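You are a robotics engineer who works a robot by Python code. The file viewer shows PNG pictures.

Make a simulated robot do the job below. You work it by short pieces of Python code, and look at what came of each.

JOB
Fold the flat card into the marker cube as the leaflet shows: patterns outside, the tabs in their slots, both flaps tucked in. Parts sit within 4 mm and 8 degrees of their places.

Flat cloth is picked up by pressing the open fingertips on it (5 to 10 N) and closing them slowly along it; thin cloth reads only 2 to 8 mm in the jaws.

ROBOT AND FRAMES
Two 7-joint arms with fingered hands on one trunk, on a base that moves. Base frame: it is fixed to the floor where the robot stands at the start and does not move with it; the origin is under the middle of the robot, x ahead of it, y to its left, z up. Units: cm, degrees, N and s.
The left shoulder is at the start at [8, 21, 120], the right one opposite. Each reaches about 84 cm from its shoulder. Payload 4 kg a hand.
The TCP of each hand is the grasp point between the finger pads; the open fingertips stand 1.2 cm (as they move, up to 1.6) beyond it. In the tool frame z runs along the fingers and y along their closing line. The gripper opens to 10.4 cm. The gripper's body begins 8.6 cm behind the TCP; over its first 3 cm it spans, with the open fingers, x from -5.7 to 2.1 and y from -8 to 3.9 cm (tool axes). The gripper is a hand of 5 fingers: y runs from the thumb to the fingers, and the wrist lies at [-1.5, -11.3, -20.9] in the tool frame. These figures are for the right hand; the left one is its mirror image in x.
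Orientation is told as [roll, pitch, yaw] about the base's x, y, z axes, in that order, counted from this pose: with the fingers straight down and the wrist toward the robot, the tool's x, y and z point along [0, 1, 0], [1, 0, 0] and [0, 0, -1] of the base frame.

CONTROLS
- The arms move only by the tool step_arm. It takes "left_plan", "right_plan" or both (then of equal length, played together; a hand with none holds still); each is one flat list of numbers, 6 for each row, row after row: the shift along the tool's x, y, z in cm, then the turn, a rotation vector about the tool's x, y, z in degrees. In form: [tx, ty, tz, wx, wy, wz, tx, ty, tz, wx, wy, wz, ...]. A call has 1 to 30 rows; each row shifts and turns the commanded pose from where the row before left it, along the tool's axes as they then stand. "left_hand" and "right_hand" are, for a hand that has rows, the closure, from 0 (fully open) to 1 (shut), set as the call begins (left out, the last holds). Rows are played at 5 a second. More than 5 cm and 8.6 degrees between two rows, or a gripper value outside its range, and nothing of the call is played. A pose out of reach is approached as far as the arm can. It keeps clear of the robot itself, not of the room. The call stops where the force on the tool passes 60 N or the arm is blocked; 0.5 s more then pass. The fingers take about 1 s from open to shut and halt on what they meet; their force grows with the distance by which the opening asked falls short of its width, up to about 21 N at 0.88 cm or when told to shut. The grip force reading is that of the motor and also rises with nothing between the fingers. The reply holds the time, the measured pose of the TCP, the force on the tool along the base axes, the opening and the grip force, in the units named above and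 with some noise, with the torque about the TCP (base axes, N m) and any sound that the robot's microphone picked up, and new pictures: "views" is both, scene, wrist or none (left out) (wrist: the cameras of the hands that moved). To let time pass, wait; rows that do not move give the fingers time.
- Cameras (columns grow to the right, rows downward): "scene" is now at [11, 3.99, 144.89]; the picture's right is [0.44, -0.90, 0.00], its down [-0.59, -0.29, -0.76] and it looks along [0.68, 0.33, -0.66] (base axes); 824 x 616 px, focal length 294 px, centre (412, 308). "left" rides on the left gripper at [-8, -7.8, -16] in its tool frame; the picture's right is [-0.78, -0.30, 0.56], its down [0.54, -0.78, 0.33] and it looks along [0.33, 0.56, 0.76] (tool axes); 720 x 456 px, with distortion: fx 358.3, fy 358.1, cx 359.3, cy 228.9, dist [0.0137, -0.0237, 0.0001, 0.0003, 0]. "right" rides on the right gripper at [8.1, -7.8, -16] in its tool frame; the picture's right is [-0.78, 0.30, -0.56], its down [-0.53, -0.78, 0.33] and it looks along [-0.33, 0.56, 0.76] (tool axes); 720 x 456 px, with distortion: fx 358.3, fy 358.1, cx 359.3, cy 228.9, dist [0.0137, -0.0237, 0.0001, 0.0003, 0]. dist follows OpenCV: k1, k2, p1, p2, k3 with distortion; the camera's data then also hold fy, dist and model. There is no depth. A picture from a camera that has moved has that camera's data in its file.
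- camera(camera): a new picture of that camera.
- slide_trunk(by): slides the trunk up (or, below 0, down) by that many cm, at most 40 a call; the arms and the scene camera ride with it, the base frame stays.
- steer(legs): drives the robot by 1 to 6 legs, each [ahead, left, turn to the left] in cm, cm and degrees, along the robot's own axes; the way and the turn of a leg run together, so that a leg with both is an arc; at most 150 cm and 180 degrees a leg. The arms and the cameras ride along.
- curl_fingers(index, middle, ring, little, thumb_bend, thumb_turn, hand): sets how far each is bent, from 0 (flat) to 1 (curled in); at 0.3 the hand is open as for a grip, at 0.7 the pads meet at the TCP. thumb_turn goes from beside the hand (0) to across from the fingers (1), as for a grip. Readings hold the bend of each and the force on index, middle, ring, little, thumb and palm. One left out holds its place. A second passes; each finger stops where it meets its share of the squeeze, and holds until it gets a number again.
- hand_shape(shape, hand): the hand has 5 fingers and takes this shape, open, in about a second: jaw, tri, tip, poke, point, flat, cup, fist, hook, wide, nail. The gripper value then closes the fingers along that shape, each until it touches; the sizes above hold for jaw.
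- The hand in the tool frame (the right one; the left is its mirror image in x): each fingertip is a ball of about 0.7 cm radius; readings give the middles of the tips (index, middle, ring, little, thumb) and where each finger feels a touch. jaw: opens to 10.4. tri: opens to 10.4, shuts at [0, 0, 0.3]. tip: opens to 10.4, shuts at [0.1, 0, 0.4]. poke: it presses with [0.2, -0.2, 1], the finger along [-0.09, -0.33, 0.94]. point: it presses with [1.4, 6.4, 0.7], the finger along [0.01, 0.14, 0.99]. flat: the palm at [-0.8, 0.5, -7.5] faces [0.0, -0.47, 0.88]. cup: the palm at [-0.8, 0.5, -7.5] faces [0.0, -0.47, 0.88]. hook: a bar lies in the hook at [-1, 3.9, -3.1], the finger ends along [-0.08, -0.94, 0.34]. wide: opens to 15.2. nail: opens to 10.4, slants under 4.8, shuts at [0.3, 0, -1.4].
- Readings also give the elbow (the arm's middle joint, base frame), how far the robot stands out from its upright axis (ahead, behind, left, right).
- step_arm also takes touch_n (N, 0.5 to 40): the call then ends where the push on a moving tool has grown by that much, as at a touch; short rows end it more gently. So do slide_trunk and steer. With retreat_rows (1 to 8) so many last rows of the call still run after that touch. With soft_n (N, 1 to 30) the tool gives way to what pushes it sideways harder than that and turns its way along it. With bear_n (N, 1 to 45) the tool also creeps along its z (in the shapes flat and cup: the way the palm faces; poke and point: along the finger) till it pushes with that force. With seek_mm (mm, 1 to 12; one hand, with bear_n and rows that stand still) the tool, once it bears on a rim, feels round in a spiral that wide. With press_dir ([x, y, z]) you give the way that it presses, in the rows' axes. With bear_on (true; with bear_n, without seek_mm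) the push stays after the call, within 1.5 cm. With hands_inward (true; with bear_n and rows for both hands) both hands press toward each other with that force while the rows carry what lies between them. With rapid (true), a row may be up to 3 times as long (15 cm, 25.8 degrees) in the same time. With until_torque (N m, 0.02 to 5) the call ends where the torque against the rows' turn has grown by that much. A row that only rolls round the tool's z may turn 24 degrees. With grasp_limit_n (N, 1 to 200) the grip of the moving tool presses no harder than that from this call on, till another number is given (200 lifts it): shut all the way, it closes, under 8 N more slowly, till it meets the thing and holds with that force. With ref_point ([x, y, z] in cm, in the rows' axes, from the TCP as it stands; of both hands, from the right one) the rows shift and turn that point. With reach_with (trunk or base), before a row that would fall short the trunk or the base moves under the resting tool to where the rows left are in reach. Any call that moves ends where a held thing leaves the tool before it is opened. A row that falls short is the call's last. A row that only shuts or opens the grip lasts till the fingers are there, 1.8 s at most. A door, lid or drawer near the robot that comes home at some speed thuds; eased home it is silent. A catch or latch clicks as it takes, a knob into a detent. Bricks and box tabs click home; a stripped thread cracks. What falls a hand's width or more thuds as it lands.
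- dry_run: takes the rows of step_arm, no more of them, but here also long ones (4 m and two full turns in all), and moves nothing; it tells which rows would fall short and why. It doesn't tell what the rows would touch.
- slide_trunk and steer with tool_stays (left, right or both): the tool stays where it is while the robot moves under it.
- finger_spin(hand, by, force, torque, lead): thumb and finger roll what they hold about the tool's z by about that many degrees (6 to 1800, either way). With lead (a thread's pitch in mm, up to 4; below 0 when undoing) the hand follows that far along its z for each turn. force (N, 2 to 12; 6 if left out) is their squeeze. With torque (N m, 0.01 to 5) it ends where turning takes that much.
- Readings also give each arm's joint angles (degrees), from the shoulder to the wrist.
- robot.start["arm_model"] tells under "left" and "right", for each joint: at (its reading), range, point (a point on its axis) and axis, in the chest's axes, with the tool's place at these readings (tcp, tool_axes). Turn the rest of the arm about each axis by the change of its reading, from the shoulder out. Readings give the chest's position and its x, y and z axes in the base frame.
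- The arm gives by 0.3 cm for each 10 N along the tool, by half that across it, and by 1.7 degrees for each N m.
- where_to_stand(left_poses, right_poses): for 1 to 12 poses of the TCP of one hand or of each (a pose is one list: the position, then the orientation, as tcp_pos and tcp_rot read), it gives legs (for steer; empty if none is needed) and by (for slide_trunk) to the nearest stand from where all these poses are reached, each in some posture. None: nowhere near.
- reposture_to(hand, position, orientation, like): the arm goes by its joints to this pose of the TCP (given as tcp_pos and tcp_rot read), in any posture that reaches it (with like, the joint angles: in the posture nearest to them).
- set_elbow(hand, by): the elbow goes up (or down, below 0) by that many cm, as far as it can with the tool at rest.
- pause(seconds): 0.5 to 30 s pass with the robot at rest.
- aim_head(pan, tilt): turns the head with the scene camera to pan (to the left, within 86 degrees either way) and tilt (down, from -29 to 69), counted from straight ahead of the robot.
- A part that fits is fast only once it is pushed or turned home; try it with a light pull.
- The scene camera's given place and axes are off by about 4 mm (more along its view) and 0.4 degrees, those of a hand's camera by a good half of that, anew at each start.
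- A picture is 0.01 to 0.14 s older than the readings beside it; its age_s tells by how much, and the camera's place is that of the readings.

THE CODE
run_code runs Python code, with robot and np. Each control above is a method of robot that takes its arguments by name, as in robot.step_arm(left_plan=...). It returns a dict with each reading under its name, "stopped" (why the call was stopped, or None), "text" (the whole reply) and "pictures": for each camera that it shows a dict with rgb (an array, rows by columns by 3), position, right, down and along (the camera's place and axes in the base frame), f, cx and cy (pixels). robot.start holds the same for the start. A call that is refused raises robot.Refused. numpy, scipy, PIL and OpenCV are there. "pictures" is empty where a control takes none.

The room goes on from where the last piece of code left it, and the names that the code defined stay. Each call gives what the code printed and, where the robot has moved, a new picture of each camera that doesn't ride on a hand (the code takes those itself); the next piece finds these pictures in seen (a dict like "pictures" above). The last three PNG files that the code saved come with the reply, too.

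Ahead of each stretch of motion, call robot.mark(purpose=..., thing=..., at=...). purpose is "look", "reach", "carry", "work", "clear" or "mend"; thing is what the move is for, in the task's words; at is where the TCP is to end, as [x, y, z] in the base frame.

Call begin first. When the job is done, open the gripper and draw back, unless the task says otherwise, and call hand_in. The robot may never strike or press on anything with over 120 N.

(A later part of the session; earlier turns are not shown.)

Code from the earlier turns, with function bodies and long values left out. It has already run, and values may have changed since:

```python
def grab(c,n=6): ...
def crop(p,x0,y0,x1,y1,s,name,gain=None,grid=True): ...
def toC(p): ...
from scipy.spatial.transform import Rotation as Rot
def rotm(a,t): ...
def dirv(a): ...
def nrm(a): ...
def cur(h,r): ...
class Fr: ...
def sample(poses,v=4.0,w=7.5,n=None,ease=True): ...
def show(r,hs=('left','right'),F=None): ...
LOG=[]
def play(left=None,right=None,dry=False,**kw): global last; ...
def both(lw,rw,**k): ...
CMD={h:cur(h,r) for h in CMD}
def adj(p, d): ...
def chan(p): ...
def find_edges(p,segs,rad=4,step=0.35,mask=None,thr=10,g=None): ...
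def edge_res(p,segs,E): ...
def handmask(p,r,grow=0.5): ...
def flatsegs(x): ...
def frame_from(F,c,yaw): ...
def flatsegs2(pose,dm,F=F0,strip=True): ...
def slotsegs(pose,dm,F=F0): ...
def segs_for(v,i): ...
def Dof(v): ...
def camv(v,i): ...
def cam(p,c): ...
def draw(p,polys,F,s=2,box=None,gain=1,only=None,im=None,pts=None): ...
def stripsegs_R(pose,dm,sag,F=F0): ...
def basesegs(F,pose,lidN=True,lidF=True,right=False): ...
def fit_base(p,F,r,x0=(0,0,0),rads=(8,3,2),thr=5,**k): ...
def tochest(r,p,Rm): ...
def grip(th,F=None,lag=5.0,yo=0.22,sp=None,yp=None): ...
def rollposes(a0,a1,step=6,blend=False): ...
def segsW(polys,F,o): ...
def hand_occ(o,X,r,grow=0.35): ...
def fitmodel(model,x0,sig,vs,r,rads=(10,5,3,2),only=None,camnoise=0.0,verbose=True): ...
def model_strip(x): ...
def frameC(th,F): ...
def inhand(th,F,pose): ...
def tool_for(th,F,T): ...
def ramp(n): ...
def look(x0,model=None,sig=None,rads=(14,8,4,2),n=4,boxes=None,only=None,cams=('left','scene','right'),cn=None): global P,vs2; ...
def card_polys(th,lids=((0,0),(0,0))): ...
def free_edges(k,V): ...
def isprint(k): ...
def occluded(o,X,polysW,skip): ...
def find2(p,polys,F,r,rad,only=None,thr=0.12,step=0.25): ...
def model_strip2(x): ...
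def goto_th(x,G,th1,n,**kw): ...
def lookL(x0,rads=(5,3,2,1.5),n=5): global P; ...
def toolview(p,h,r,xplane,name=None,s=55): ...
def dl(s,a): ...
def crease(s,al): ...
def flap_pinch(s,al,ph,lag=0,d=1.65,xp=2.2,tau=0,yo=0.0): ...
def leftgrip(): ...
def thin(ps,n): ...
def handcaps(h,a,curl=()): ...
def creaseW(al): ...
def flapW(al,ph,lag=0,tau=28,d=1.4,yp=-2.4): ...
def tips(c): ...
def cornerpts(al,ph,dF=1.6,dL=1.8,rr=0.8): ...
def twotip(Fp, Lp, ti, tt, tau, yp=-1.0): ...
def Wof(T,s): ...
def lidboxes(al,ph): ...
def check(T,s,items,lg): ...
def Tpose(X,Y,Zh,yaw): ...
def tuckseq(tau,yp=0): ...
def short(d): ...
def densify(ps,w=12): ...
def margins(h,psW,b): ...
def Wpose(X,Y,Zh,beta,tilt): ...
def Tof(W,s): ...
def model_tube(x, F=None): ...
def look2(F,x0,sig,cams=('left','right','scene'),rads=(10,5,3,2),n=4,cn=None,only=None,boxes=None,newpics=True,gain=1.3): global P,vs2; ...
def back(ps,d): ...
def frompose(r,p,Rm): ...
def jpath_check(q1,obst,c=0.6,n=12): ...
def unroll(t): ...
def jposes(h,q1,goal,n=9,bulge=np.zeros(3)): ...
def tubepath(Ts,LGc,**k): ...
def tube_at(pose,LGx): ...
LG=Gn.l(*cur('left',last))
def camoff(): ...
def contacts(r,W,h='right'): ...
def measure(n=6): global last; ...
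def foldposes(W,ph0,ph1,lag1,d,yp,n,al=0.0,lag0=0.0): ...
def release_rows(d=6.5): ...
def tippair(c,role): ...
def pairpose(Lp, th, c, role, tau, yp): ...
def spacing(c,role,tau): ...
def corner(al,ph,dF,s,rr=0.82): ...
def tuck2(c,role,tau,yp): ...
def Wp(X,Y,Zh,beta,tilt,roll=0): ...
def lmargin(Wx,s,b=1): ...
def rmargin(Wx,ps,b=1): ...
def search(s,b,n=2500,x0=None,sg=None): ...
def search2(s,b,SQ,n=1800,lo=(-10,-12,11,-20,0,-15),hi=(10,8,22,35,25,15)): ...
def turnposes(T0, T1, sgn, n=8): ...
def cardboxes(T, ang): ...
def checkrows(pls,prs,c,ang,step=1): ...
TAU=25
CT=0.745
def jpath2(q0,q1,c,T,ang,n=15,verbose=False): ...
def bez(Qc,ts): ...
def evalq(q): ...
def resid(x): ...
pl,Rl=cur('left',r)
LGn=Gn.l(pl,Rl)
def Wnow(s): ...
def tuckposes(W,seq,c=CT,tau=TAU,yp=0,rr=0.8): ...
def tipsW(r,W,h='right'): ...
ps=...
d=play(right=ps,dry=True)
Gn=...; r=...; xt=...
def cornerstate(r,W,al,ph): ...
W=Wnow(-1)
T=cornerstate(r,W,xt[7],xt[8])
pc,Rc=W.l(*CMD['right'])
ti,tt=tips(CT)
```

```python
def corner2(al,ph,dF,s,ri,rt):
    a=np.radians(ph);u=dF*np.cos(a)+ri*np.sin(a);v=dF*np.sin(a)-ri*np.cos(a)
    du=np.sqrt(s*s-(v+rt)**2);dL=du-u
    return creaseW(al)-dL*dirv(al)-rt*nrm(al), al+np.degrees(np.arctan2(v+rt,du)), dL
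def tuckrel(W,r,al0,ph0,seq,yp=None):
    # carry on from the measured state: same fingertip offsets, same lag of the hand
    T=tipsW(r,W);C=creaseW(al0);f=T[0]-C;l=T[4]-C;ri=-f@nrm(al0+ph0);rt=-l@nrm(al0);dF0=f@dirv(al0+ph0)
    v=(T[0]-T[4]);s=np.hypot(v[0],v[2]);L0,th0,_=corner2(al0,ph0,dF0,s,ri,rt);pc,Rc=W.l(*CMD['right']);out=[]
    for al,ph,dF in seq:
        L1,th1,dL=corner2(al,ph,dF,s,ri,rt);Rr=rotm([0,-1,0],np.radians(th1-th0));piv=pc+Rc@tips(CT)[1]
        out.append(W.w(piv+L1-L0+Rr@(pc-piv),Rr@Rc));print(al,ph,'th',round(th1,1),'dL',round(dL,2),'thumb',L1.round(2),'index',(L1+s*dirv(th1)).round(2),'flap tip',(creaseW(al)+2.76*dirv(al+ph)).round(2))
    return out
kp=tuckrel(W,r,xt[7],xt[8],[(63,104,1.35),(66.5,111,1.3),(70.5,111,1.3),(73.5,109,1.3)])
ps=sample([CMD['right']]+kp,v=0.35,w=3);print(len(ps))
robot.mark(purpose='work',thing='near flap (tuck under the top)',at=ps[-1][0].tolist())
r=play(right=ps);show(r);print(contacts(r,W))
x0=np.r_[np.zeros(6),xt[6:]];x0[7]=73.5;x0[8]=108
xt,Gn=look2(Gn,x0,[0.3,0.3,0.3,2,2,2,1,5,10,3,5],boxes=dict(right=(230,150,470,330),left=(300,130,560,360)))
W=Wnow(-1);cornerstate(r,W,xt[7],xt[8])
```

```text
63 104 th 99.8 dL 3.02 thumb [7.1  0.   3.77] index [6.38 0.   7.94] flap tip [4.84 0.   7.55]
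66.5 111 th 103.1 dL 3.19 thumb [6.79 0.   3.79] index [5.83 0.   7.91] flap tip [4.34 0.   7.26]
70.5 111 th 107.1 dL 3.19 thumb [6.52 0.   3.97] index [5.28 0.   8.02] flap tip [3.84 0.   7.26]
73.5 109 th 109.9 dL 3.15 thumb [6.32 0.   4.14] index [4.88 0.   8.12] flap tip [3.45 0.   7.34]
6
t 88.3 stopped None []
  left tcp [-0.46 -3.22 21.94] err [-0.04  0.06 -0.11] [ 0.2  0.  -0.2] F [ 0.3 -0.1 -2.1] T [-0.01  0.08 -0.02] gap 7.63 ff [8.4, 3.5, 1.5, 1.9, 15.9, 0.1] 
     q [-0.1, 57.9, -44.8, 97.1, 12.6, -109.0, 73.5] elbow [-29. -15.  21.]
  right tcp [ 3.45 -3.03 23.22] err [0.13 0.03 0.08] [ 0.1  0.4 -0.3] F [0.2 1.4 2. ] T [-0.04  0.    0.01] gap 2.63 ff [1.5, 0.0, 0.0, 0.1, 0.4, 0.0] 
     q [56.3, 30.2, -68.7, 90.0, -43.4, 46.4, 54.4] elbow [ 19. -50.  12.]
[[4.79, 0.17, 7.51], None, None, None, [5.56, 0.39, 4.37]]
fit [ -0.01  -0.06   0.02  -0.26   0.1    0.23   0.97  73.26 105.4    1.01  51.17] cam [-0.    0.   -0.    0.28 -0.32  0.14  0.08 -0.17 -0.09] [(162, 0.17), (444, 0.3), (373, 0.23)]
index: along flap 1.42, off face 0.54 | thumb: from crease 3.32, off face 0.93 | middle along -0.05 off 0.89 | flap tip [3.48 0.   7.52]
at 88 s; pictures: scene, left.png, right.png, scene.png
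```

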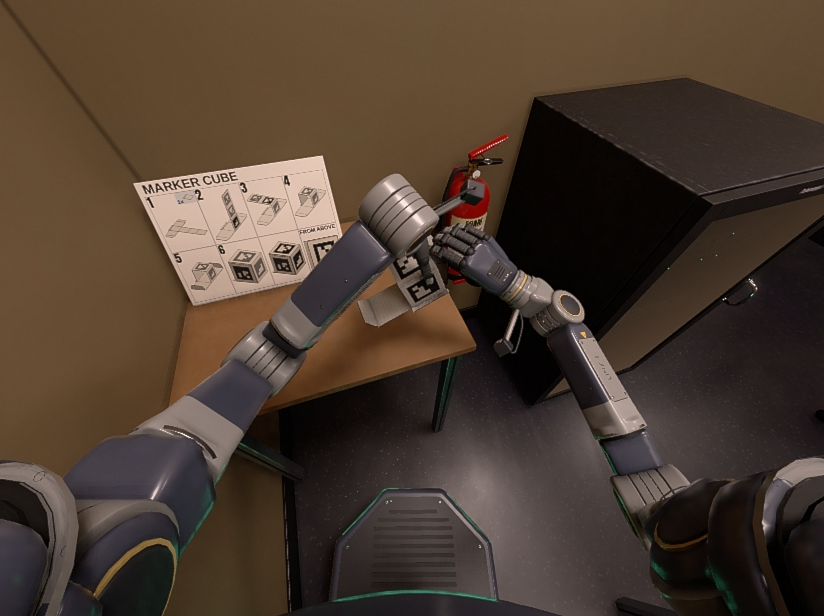

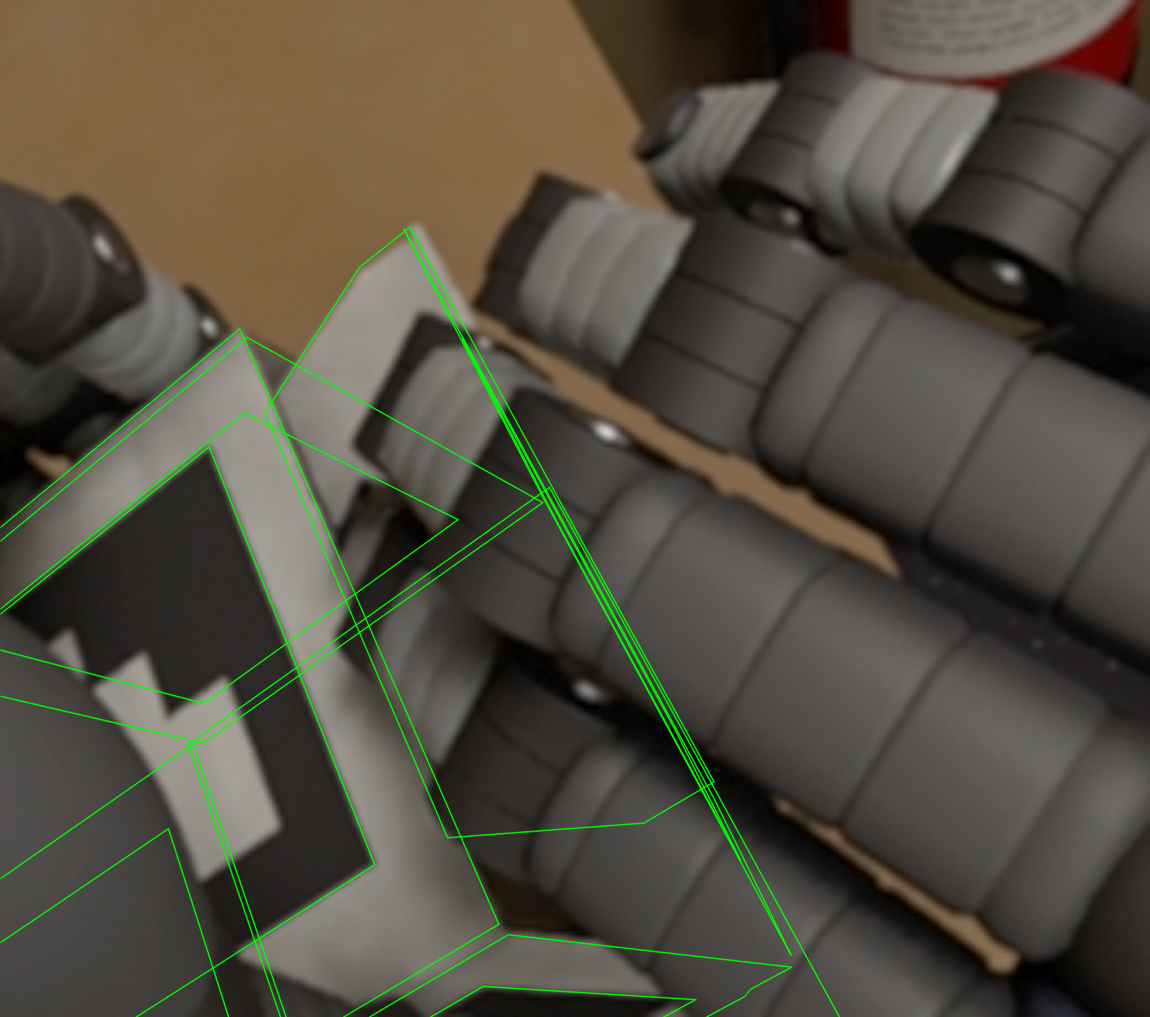

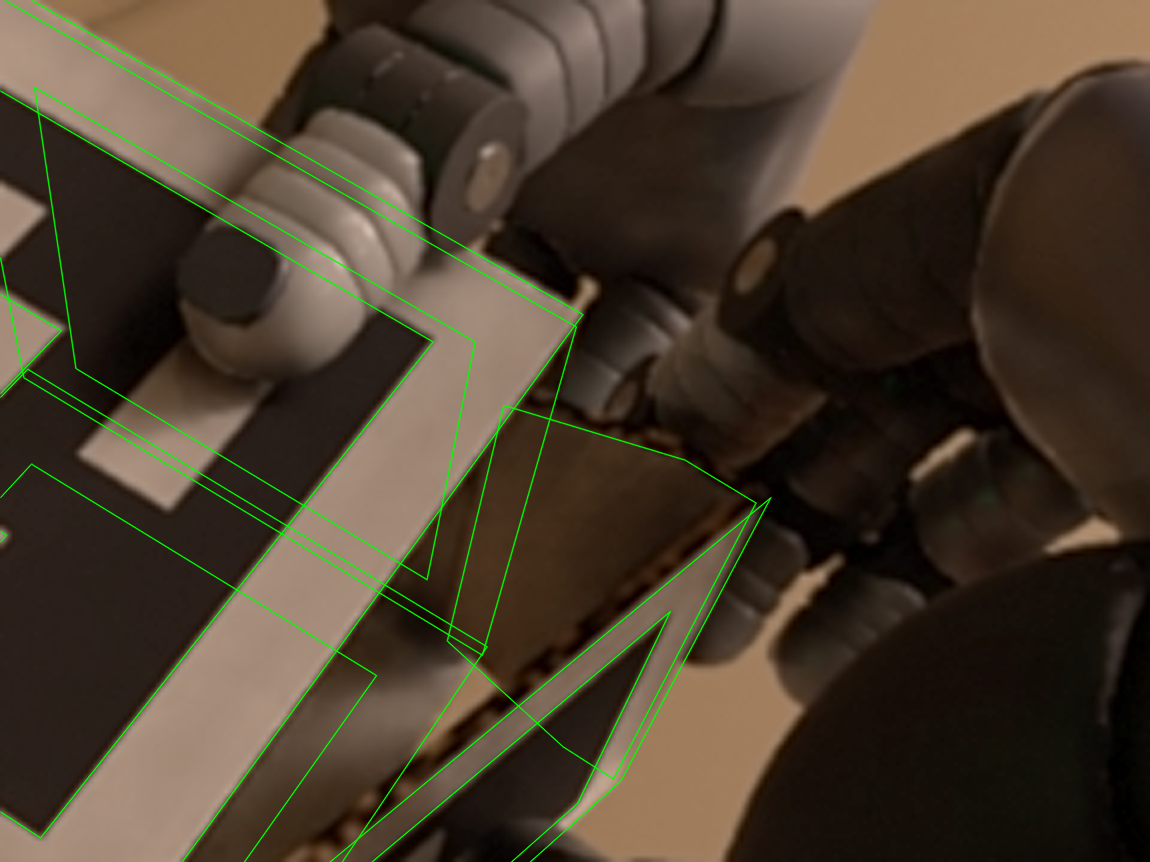

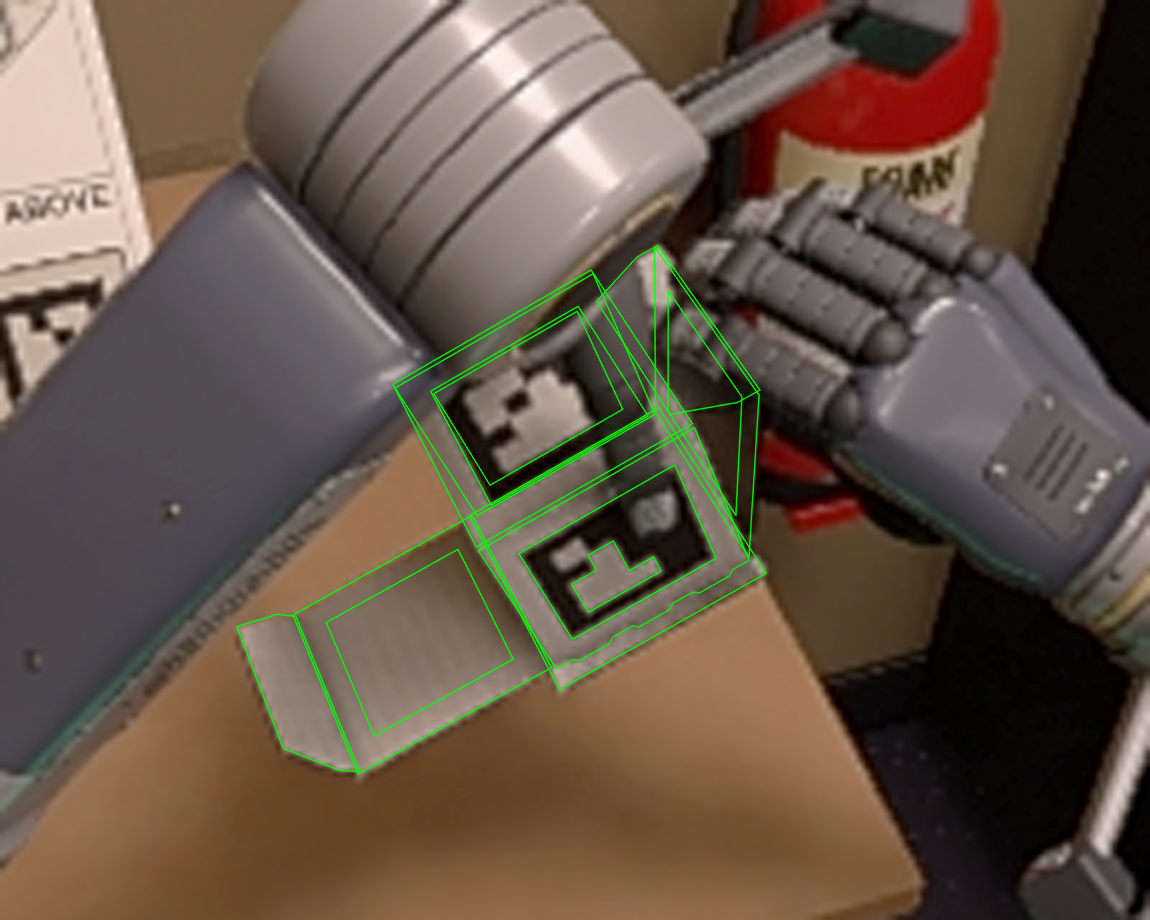

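```python
def pushrel(W,r,al0,seq):
    T=tipsW(r,W);l=T[4]-creaseW(al0);rt=-l@nrm(al0);v=T[0]-T[4];s=np.hypot(v[0],v[2]);th0=np.degrees(np.arctan2(v[2],v[0]))
    L0=T[4]*[1,0,1];pc,Rc=W.l(*CMD['right']);piv=pc+Rc@tips(CT)[1];out=[];print('start',L0,round(th0,1))
    for al,dL,th in seq:
        L1=creaseW(al)-dL*dirv(al)-rt*nrm(al);Rr=rotm([0,-1,0],np.radians(th-th0))
        out.append(W.w(piv+L1-L0+Rr@(pc-piv),Rr@Rc));print(al,'thumb',L1.round(2),'index',(L1+s*dirv(th)).round(2))
    return out
kp=pushrel(W,r,xt[7],[(75,2.75,107),(79.5,2.35,103),(85,2.15,100),(91.5,2.1,98)])
ck=check(Gn,-1,[(Wof(Gn,-1).l(*q),CT,al,90) for q,al in zip(kp,(75,79.5,85,90))],Gn.l(*cur('left',r)));print(ck.round(1))
ps=sample([CMD['right']]+kp,v=0.4,w=3);print(len(ps))
robot.mark(purpose='work',thing='near lid (push home)',at=ps[-1][0].tolist())
r=play(right=ps+[ps[-1]],touch_n=8);show(r);print(contacts(r,W));print(r['text'][:300])
x0=np.r_[np.zeros(6),xt[6:]];x0[7]=89;x0[8]=90
xt,Gn=look2(Gn,x0,[0.3,0.3,0.3,2,2,2,1,5,1,3,5],boxes=dict(right=(150,130,470,430),left=(240,130,560,420)))
W=Wnow(-1);cornerstate(r,W,xt[7],xt[8])
```

```text
start [6.17 0.   4.  ] 108.4
75 thumb [6.2  0.   4.62] index [4.96 0.   8.67]
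79.5 thumb [5.9  0.   5.17] index [4.95 0.   9.3 ]
85 thumb [5.41 0.   5.53] index [4.68 0.   9.7 ]
91.5 thumb [4.78 0.   5.7 ] index [4.19 0.   9.9 ]
[[ 2.1 16.6  0.   0.5  0.7]
 [ 2.  15.9  0.6  0.4  1.4]
 [ 1.6 15.2  0.2  0.3  1.8]
 [ 1.2 14.6 -0.4  0.   2. ]]
8
t 90.6 stopped None []
  left tcp [-0.62 -3.05 21.97] err [-0.2   0.23 -0.08] [ 0.3 -0.   0.1] F [-4.1 -0.  -0.7] T [ 0.01 -0.01  0.05] gap 7.63 ff [9.4, 4.2, 1.8, 1.1, 15.6, 0.0] 
     q [0.1, 57.9, -44.7, 97.2, 12.6, -109.2, 73.5] elbow [-29. -15.  21.]
  right tcp [ 2.27 -3.35 24.44] err [ 0.48 -0.19  0.02] [ 0.1  0.  -0.4] F [ 5.1 -0.4 -0.7] T [-0.02 -0.11 -0.04] gap 2.57 ff [0.1, 0.0, 0.0, 0.1, 4.6, 0.0] 
     q [54.3, 25.0, -67.1, 91.0, -38.9, 44.2, 54.6] elbow [ 16. -50.  10.]
[None, None, None, None, [4.6, 0.51, 5.47]]
t: 90.6
left_tcp_pos: [66.86, 28.6, 104.09]
left_tcp_rot: [-16.5, -0.8, 20.5]
left_force: [-1.3, 3.9, -0.7]
left_ft_torque: [-0.01, -0.01, 0.05]
left_finger_gap: 7.63
left_gripper_force: 15.0
left_shape: jaw
left_bend: [0.4, 0.4, 0.41, 0.42, 0.42, 0.99]
left_finger forces: [9.4, 4.2, 1.8, 1.1, 15.6,
fit [ 0.29  0.19  0.06 -1.13 -0.17  0.54  0.93 88.2  99.64  1.77 48.02] cam [-0.   -0.    0.    0.31  0.13  0.   -0.08 -0.11  0.19] [(94, 0.2), (169, 0.43), (382, 0.23)]
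index: along flap -0.31, off face 1.80 | thumb: from crease 2.24, off face 0.85 | middle along -1.82 off 1.61 | flap tip [1.51 0.   7.4 ]
at 91 s; pictures: scene, left.png, right.png, scene.png
```

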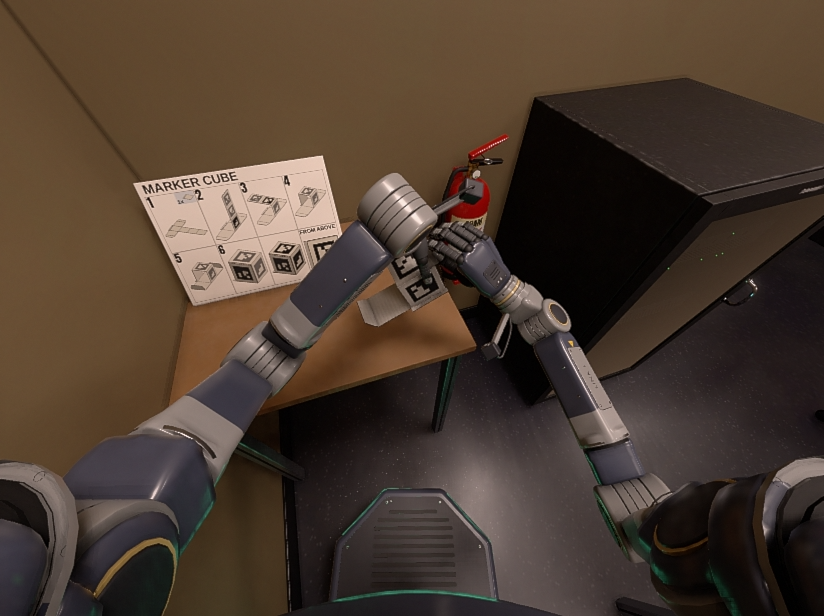

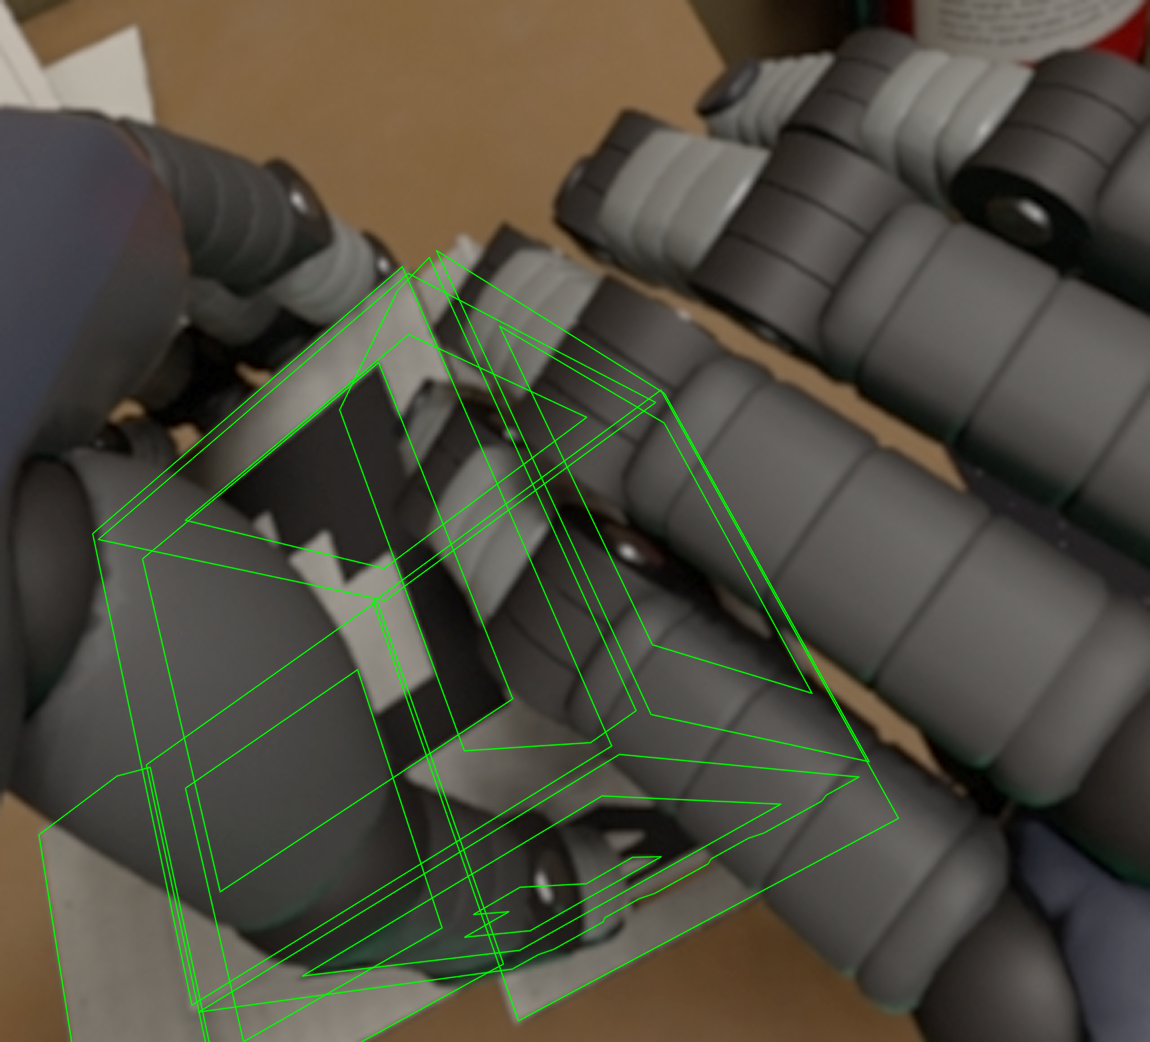

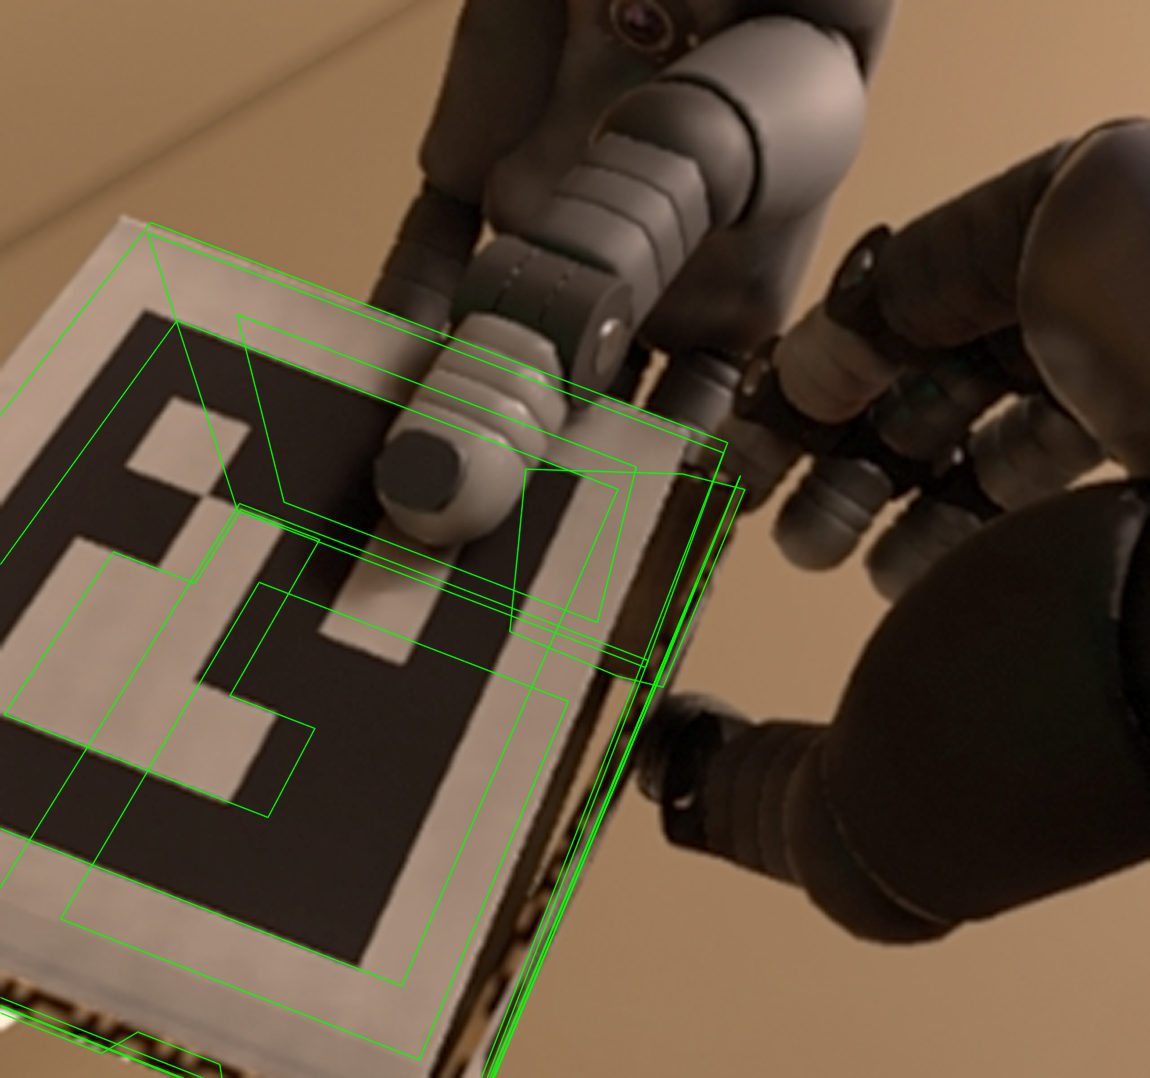

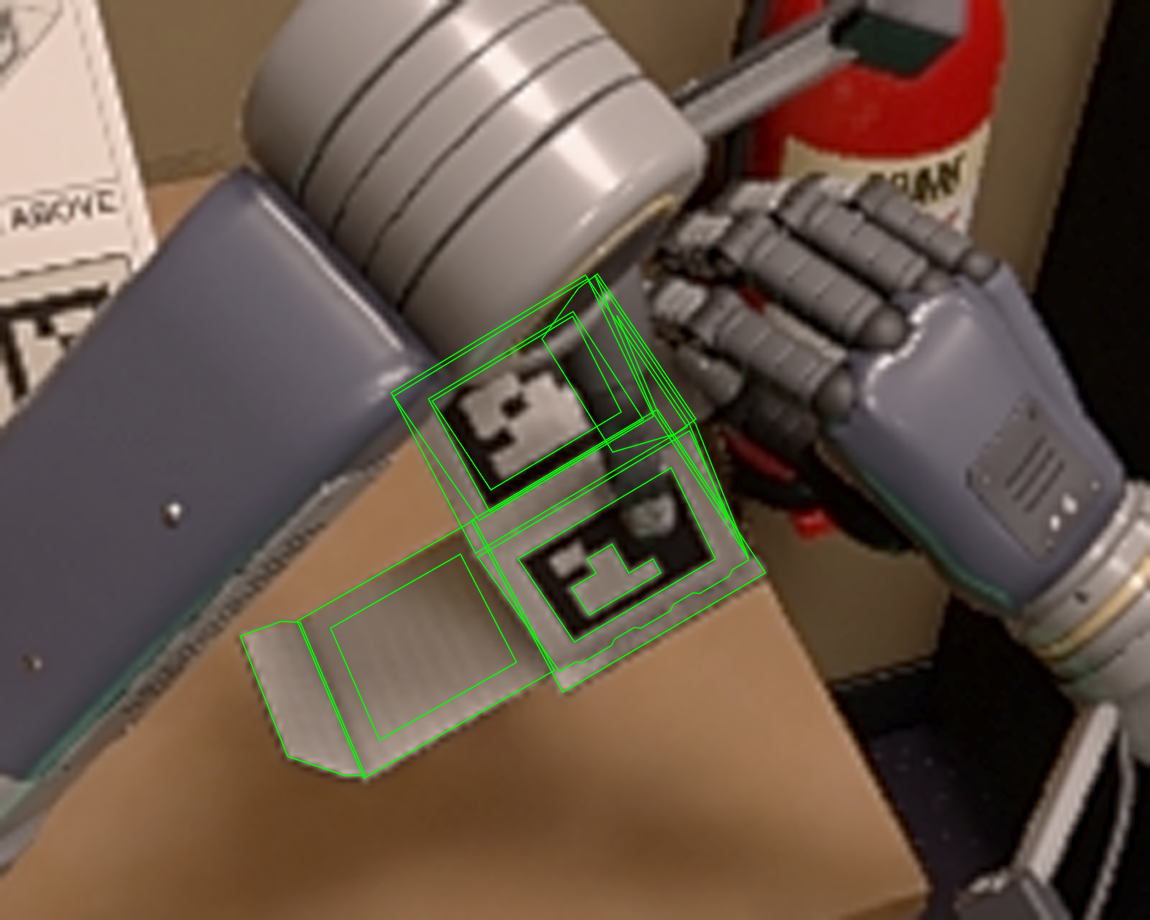

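```python
print(r['text'][-900:])
Gs=tube_at(cur('left',r),LGn)
x0=np.r_[np.zeros(6),xt[6:]];x0[7]=85;x0[8]=92
xt,Gn=look2(Gs,x0,[0.3,0.3,0.3,2,2,2,1,5,2,3,5],rads=(16,10,5,3,2),boxes=dict(right=(150,130,470,430),left=(240,130,560,420)))
W=Wnow(-1);cornerstate(r,W,xt[7],xt[8])
```

```text
[67.48, 25.76, 106.56]
right_tcp_rot: [-67.1, -68.6, 114.0]
right_force: [1.2, -5.0, -0.7]
right_ft_torque: [-0.11, -0.01, -0.04]
right_finger_gap: 2.57
right_gripper_force: 0.1
right_shape: jaw
right_bend: [0.6, 0.6, 0.6, 0.6, 0.61, 1.0]
right_finger forces: [0.1, 0.0, 0.0, 0.1, 4.6, 0.0]
right_fingertips: [[0.59, 1.96, 0.38], [-1.07, 1.96, 0.36], [-2.68, 2.07, -0.02], [-4.25, 2.24, -1.15], [-0.11, -2.14, 0.31]]
right_touch: [-, -, -, -, [0.3, -2.32, 0.92]]
right_joint angles: [54.3, 25.0, -67.1, 91.0, -38.9, 44.2, 54.6]
right_elbow: [27.72, -2.05, 92.35]
right joints allow a turn about the tool's z of: [170.0, -220.0]
trunk travel left (down, up): [-57.5, 26.5]
robot x, y, heading: [14.2, 29.52, -0.2]
stands out: [59.0, 27.0, 29.0, 38.4]
chest position: [14.5, 29.63, 120.03]
chest axes: [[1.0, -0.0017, -0.0026], [0.0017, 1.0, 0.0005], [0.0026, -0.0005, 1.0]]
head pan, tilt: [0.1, 52.0]
fit [ 0.11 -0.03  0.07  0.12  0.48 -0.08  0.68 83.97 78.45  1.33 47.57] cam [-0.    0.   -0.    0.32 -0.35  0.18 -0.2  -0.13  0.33] [(103, 0.27), (299, 0.48), (381, 0.25)]
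index: along flap 0.58, off face 1.72 | thumb: from crease 2.19, off face 0.90 | middle along -0.86 off 2.20 | flap tip [2.19 0.   8.57]
at 91 s; pictures: left.png, right.png, scene.png
```

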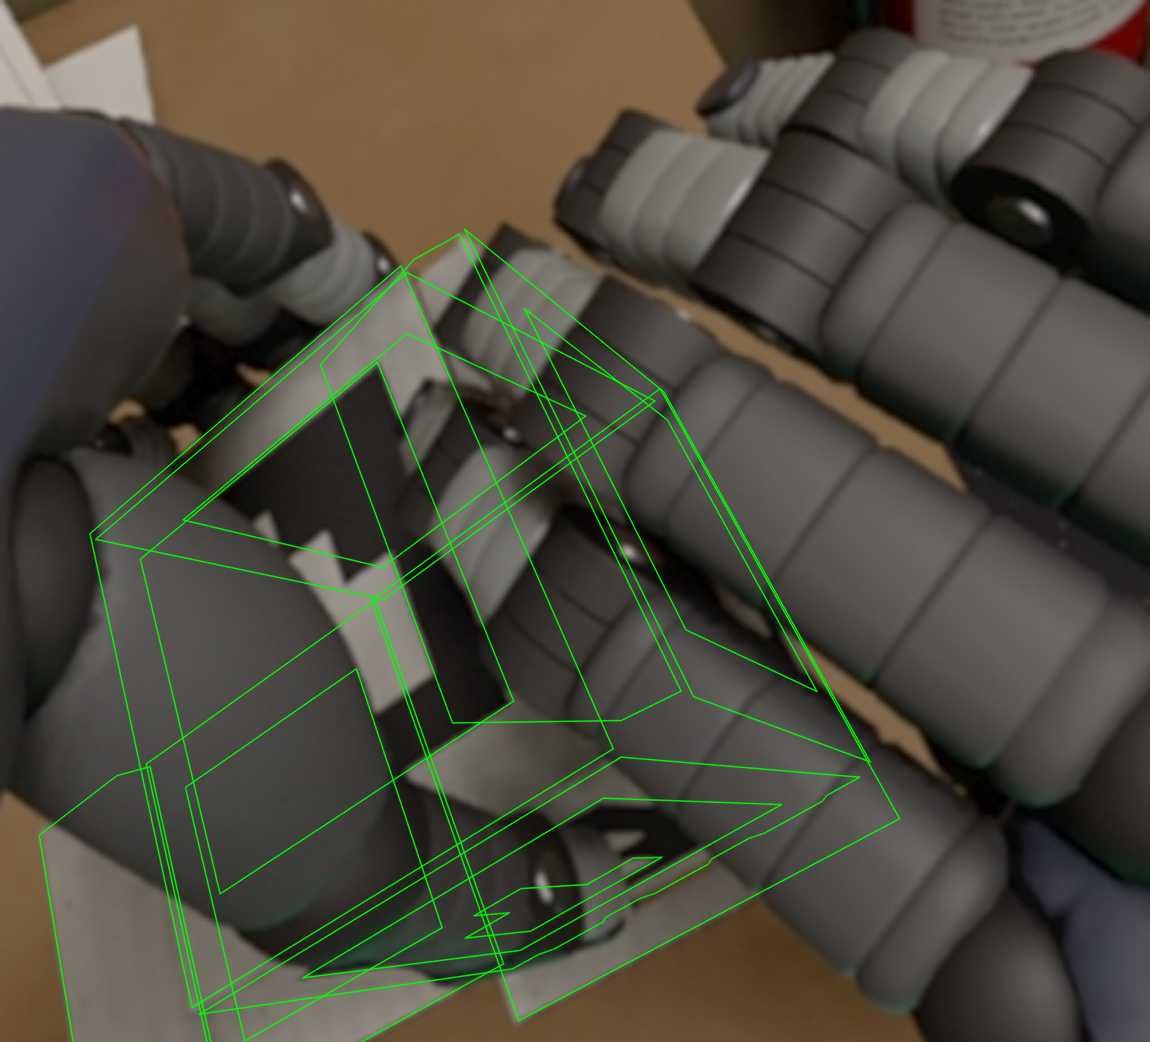

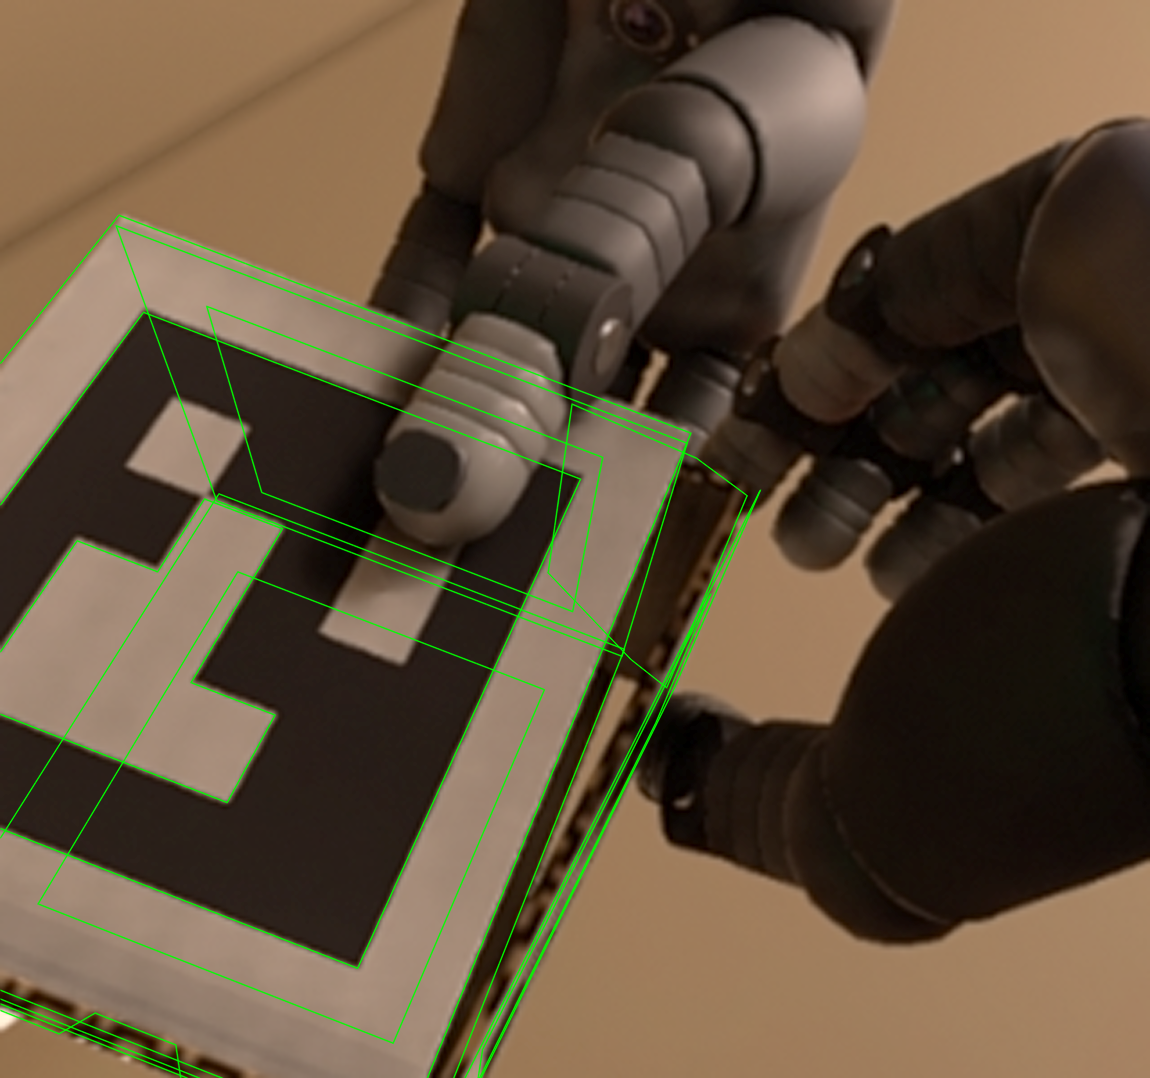

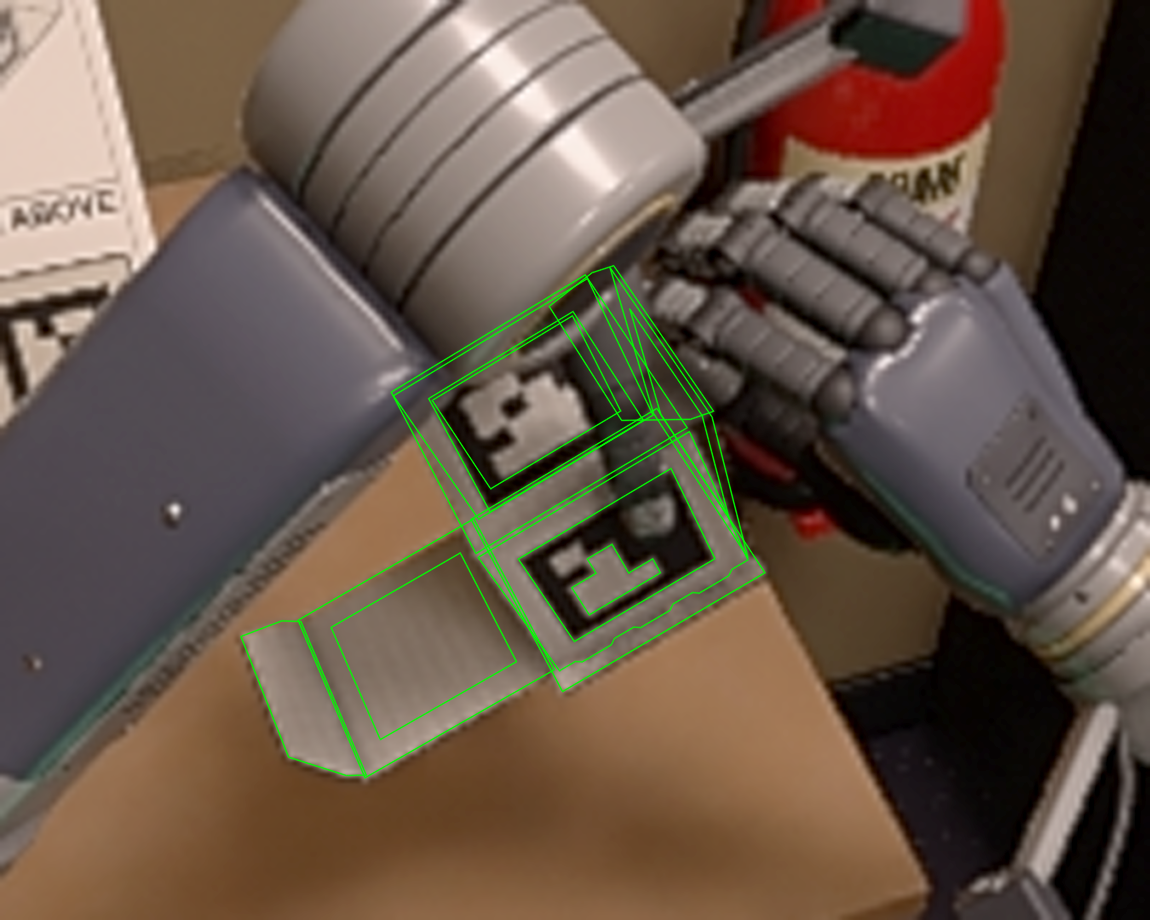

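```python
Pl=grab('left',12);Pr=grab('right',12)
crop(Pl,330,170,410,250,12,'a.png',gain=1.8)
crop(Pr,310,230,390,330,10,'b.png',gain=3.0)
crop(Pr,230,300,350,456,7,'c.png',gain=2.2)
```

```text
at 91 s; pictures: a.png, b.png, c.png
```

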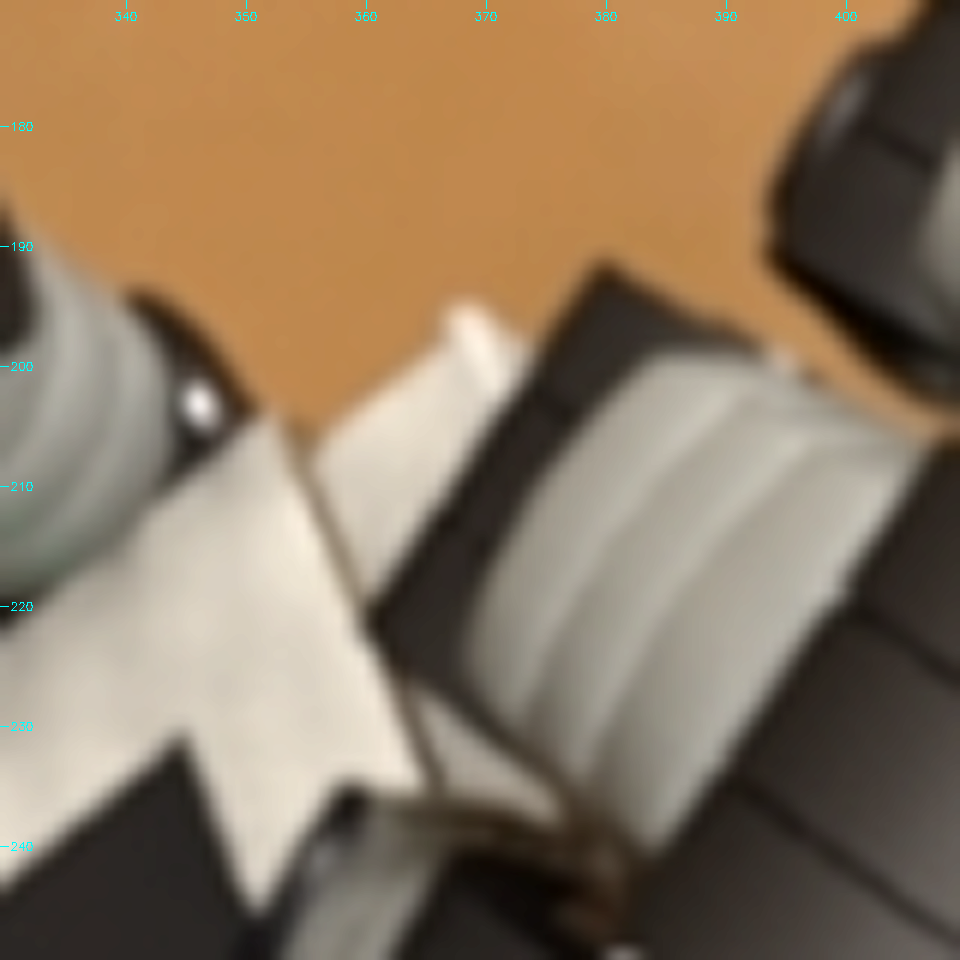

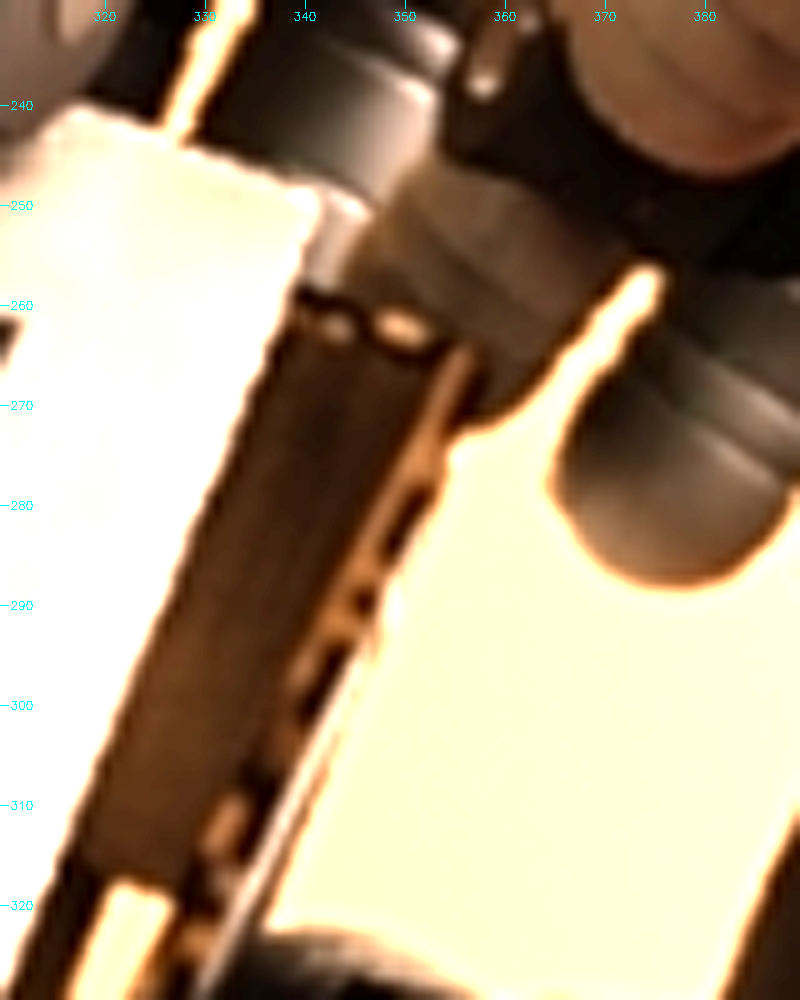

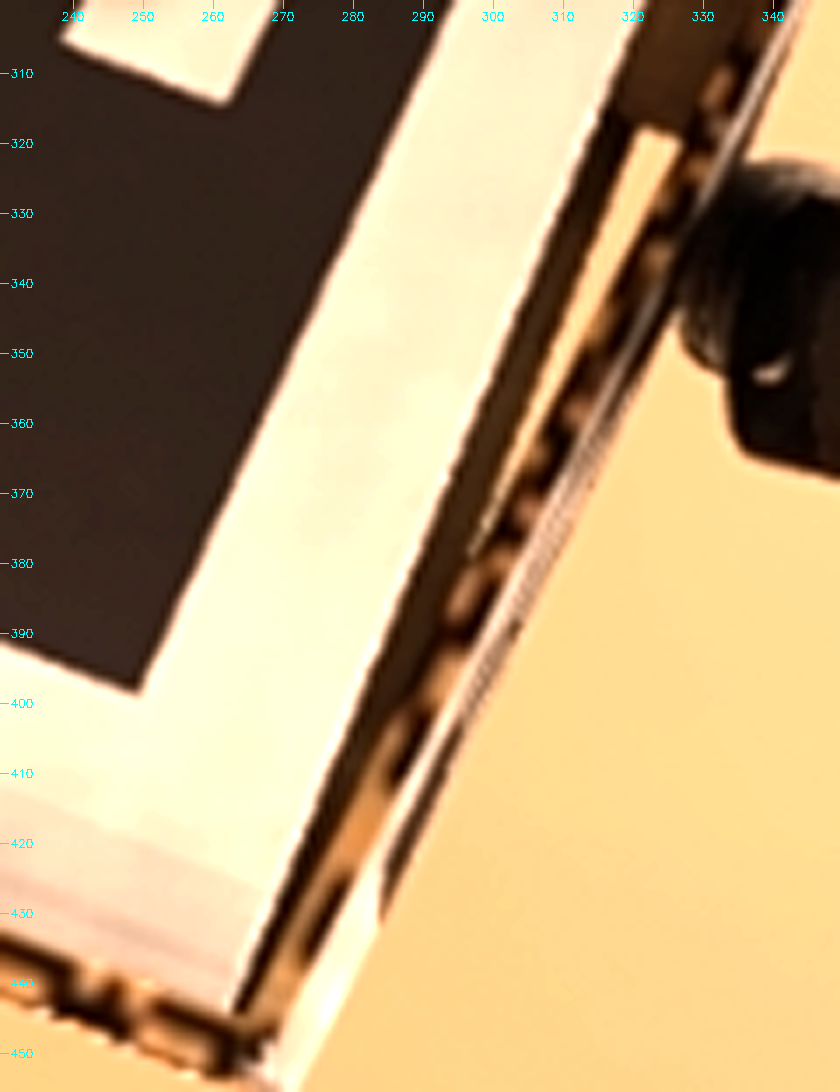

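```python
pc,Rc=CMD['right'];dv=W.A@np.array([-1,0,0.06])
ps=[(pc+dv*k,Rc) for k in (0.2,0.4,0.6,0.8,0.8,0.8)]
robot.mark(purpose='work',thing='near lid (press home)',at=ps[-1][0].tolist())
r=play(right=ps,touch_n=9);show(r);print(contacts(r,W))
Gs=tube_at(cur('left',r),LGn)
x0=np.r_[np.zeros(6),xt[6:]];x0[7]=88;x0[8]=92
xt,Gn=look2(Gs,x0,[0.3,0.3,0.3,2,2,2,1,5,0.1,3,5],rads=(16,10,5,3,2),boxes=dict(right=(150,130,470,430),left=(240,130,560,420)))
W=Wnow(-1);cornerstate(r,W,xt[7],xt[8])
```

```text
t 92.3 stopped None []
  left tcp [-0.82 -2.97 21.83] err [-0.4   0.3  -0.22] [0.1 0.2 0.3] F [-9.3 -0.4 -0.8] T [-0.03 -0.01  0.06] gap 7.8 ff [8.8, 3.8, 1.4, 1.4, 15.3, 0.0] 
     q [0.2, 57.9, -44.7, 97.3, 12.6, -109.5, 73.4] elbow [-30. -15.  21.]
  right tcp [ 1.77 -3.19 24.23] err [0.75 0.02 0.05] [ 0.2 -0.2 -0.9] F [10.3  0.2  0.7] T [ 0.05 -0.21 -0.06] gap 2.76 ff [0.0, 0.0, 0.0, 0.0, 9.4, 0.0] 
     q [54.3, 24.2, -67.5, 91.4, -39.5, 43.6, 54.0] elbow [ 16. -50.  10.]
[None, None, None, None, [4.39, 0.63, 5.15]]
fit [-0.17  0.05  0.07  0.22  0.63 -0.83  0.37 84.35 91.88  1.11 46.19] cam [ 0.    0.    0.    0.23 -0.44  0.16 -0.33 -0.24  0.27] [(97, 0.26), (302, 0.66), (385, 0.25)]
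index: along flap 0.34, off face 1.82 | thumb: from crease 2.19, off face 0.75 | middle along -1.18 off 1.95 | flap tip [2.01 0.   7.92]
at 92 s; pictures: scene, left.png, right.png, scene.png
```

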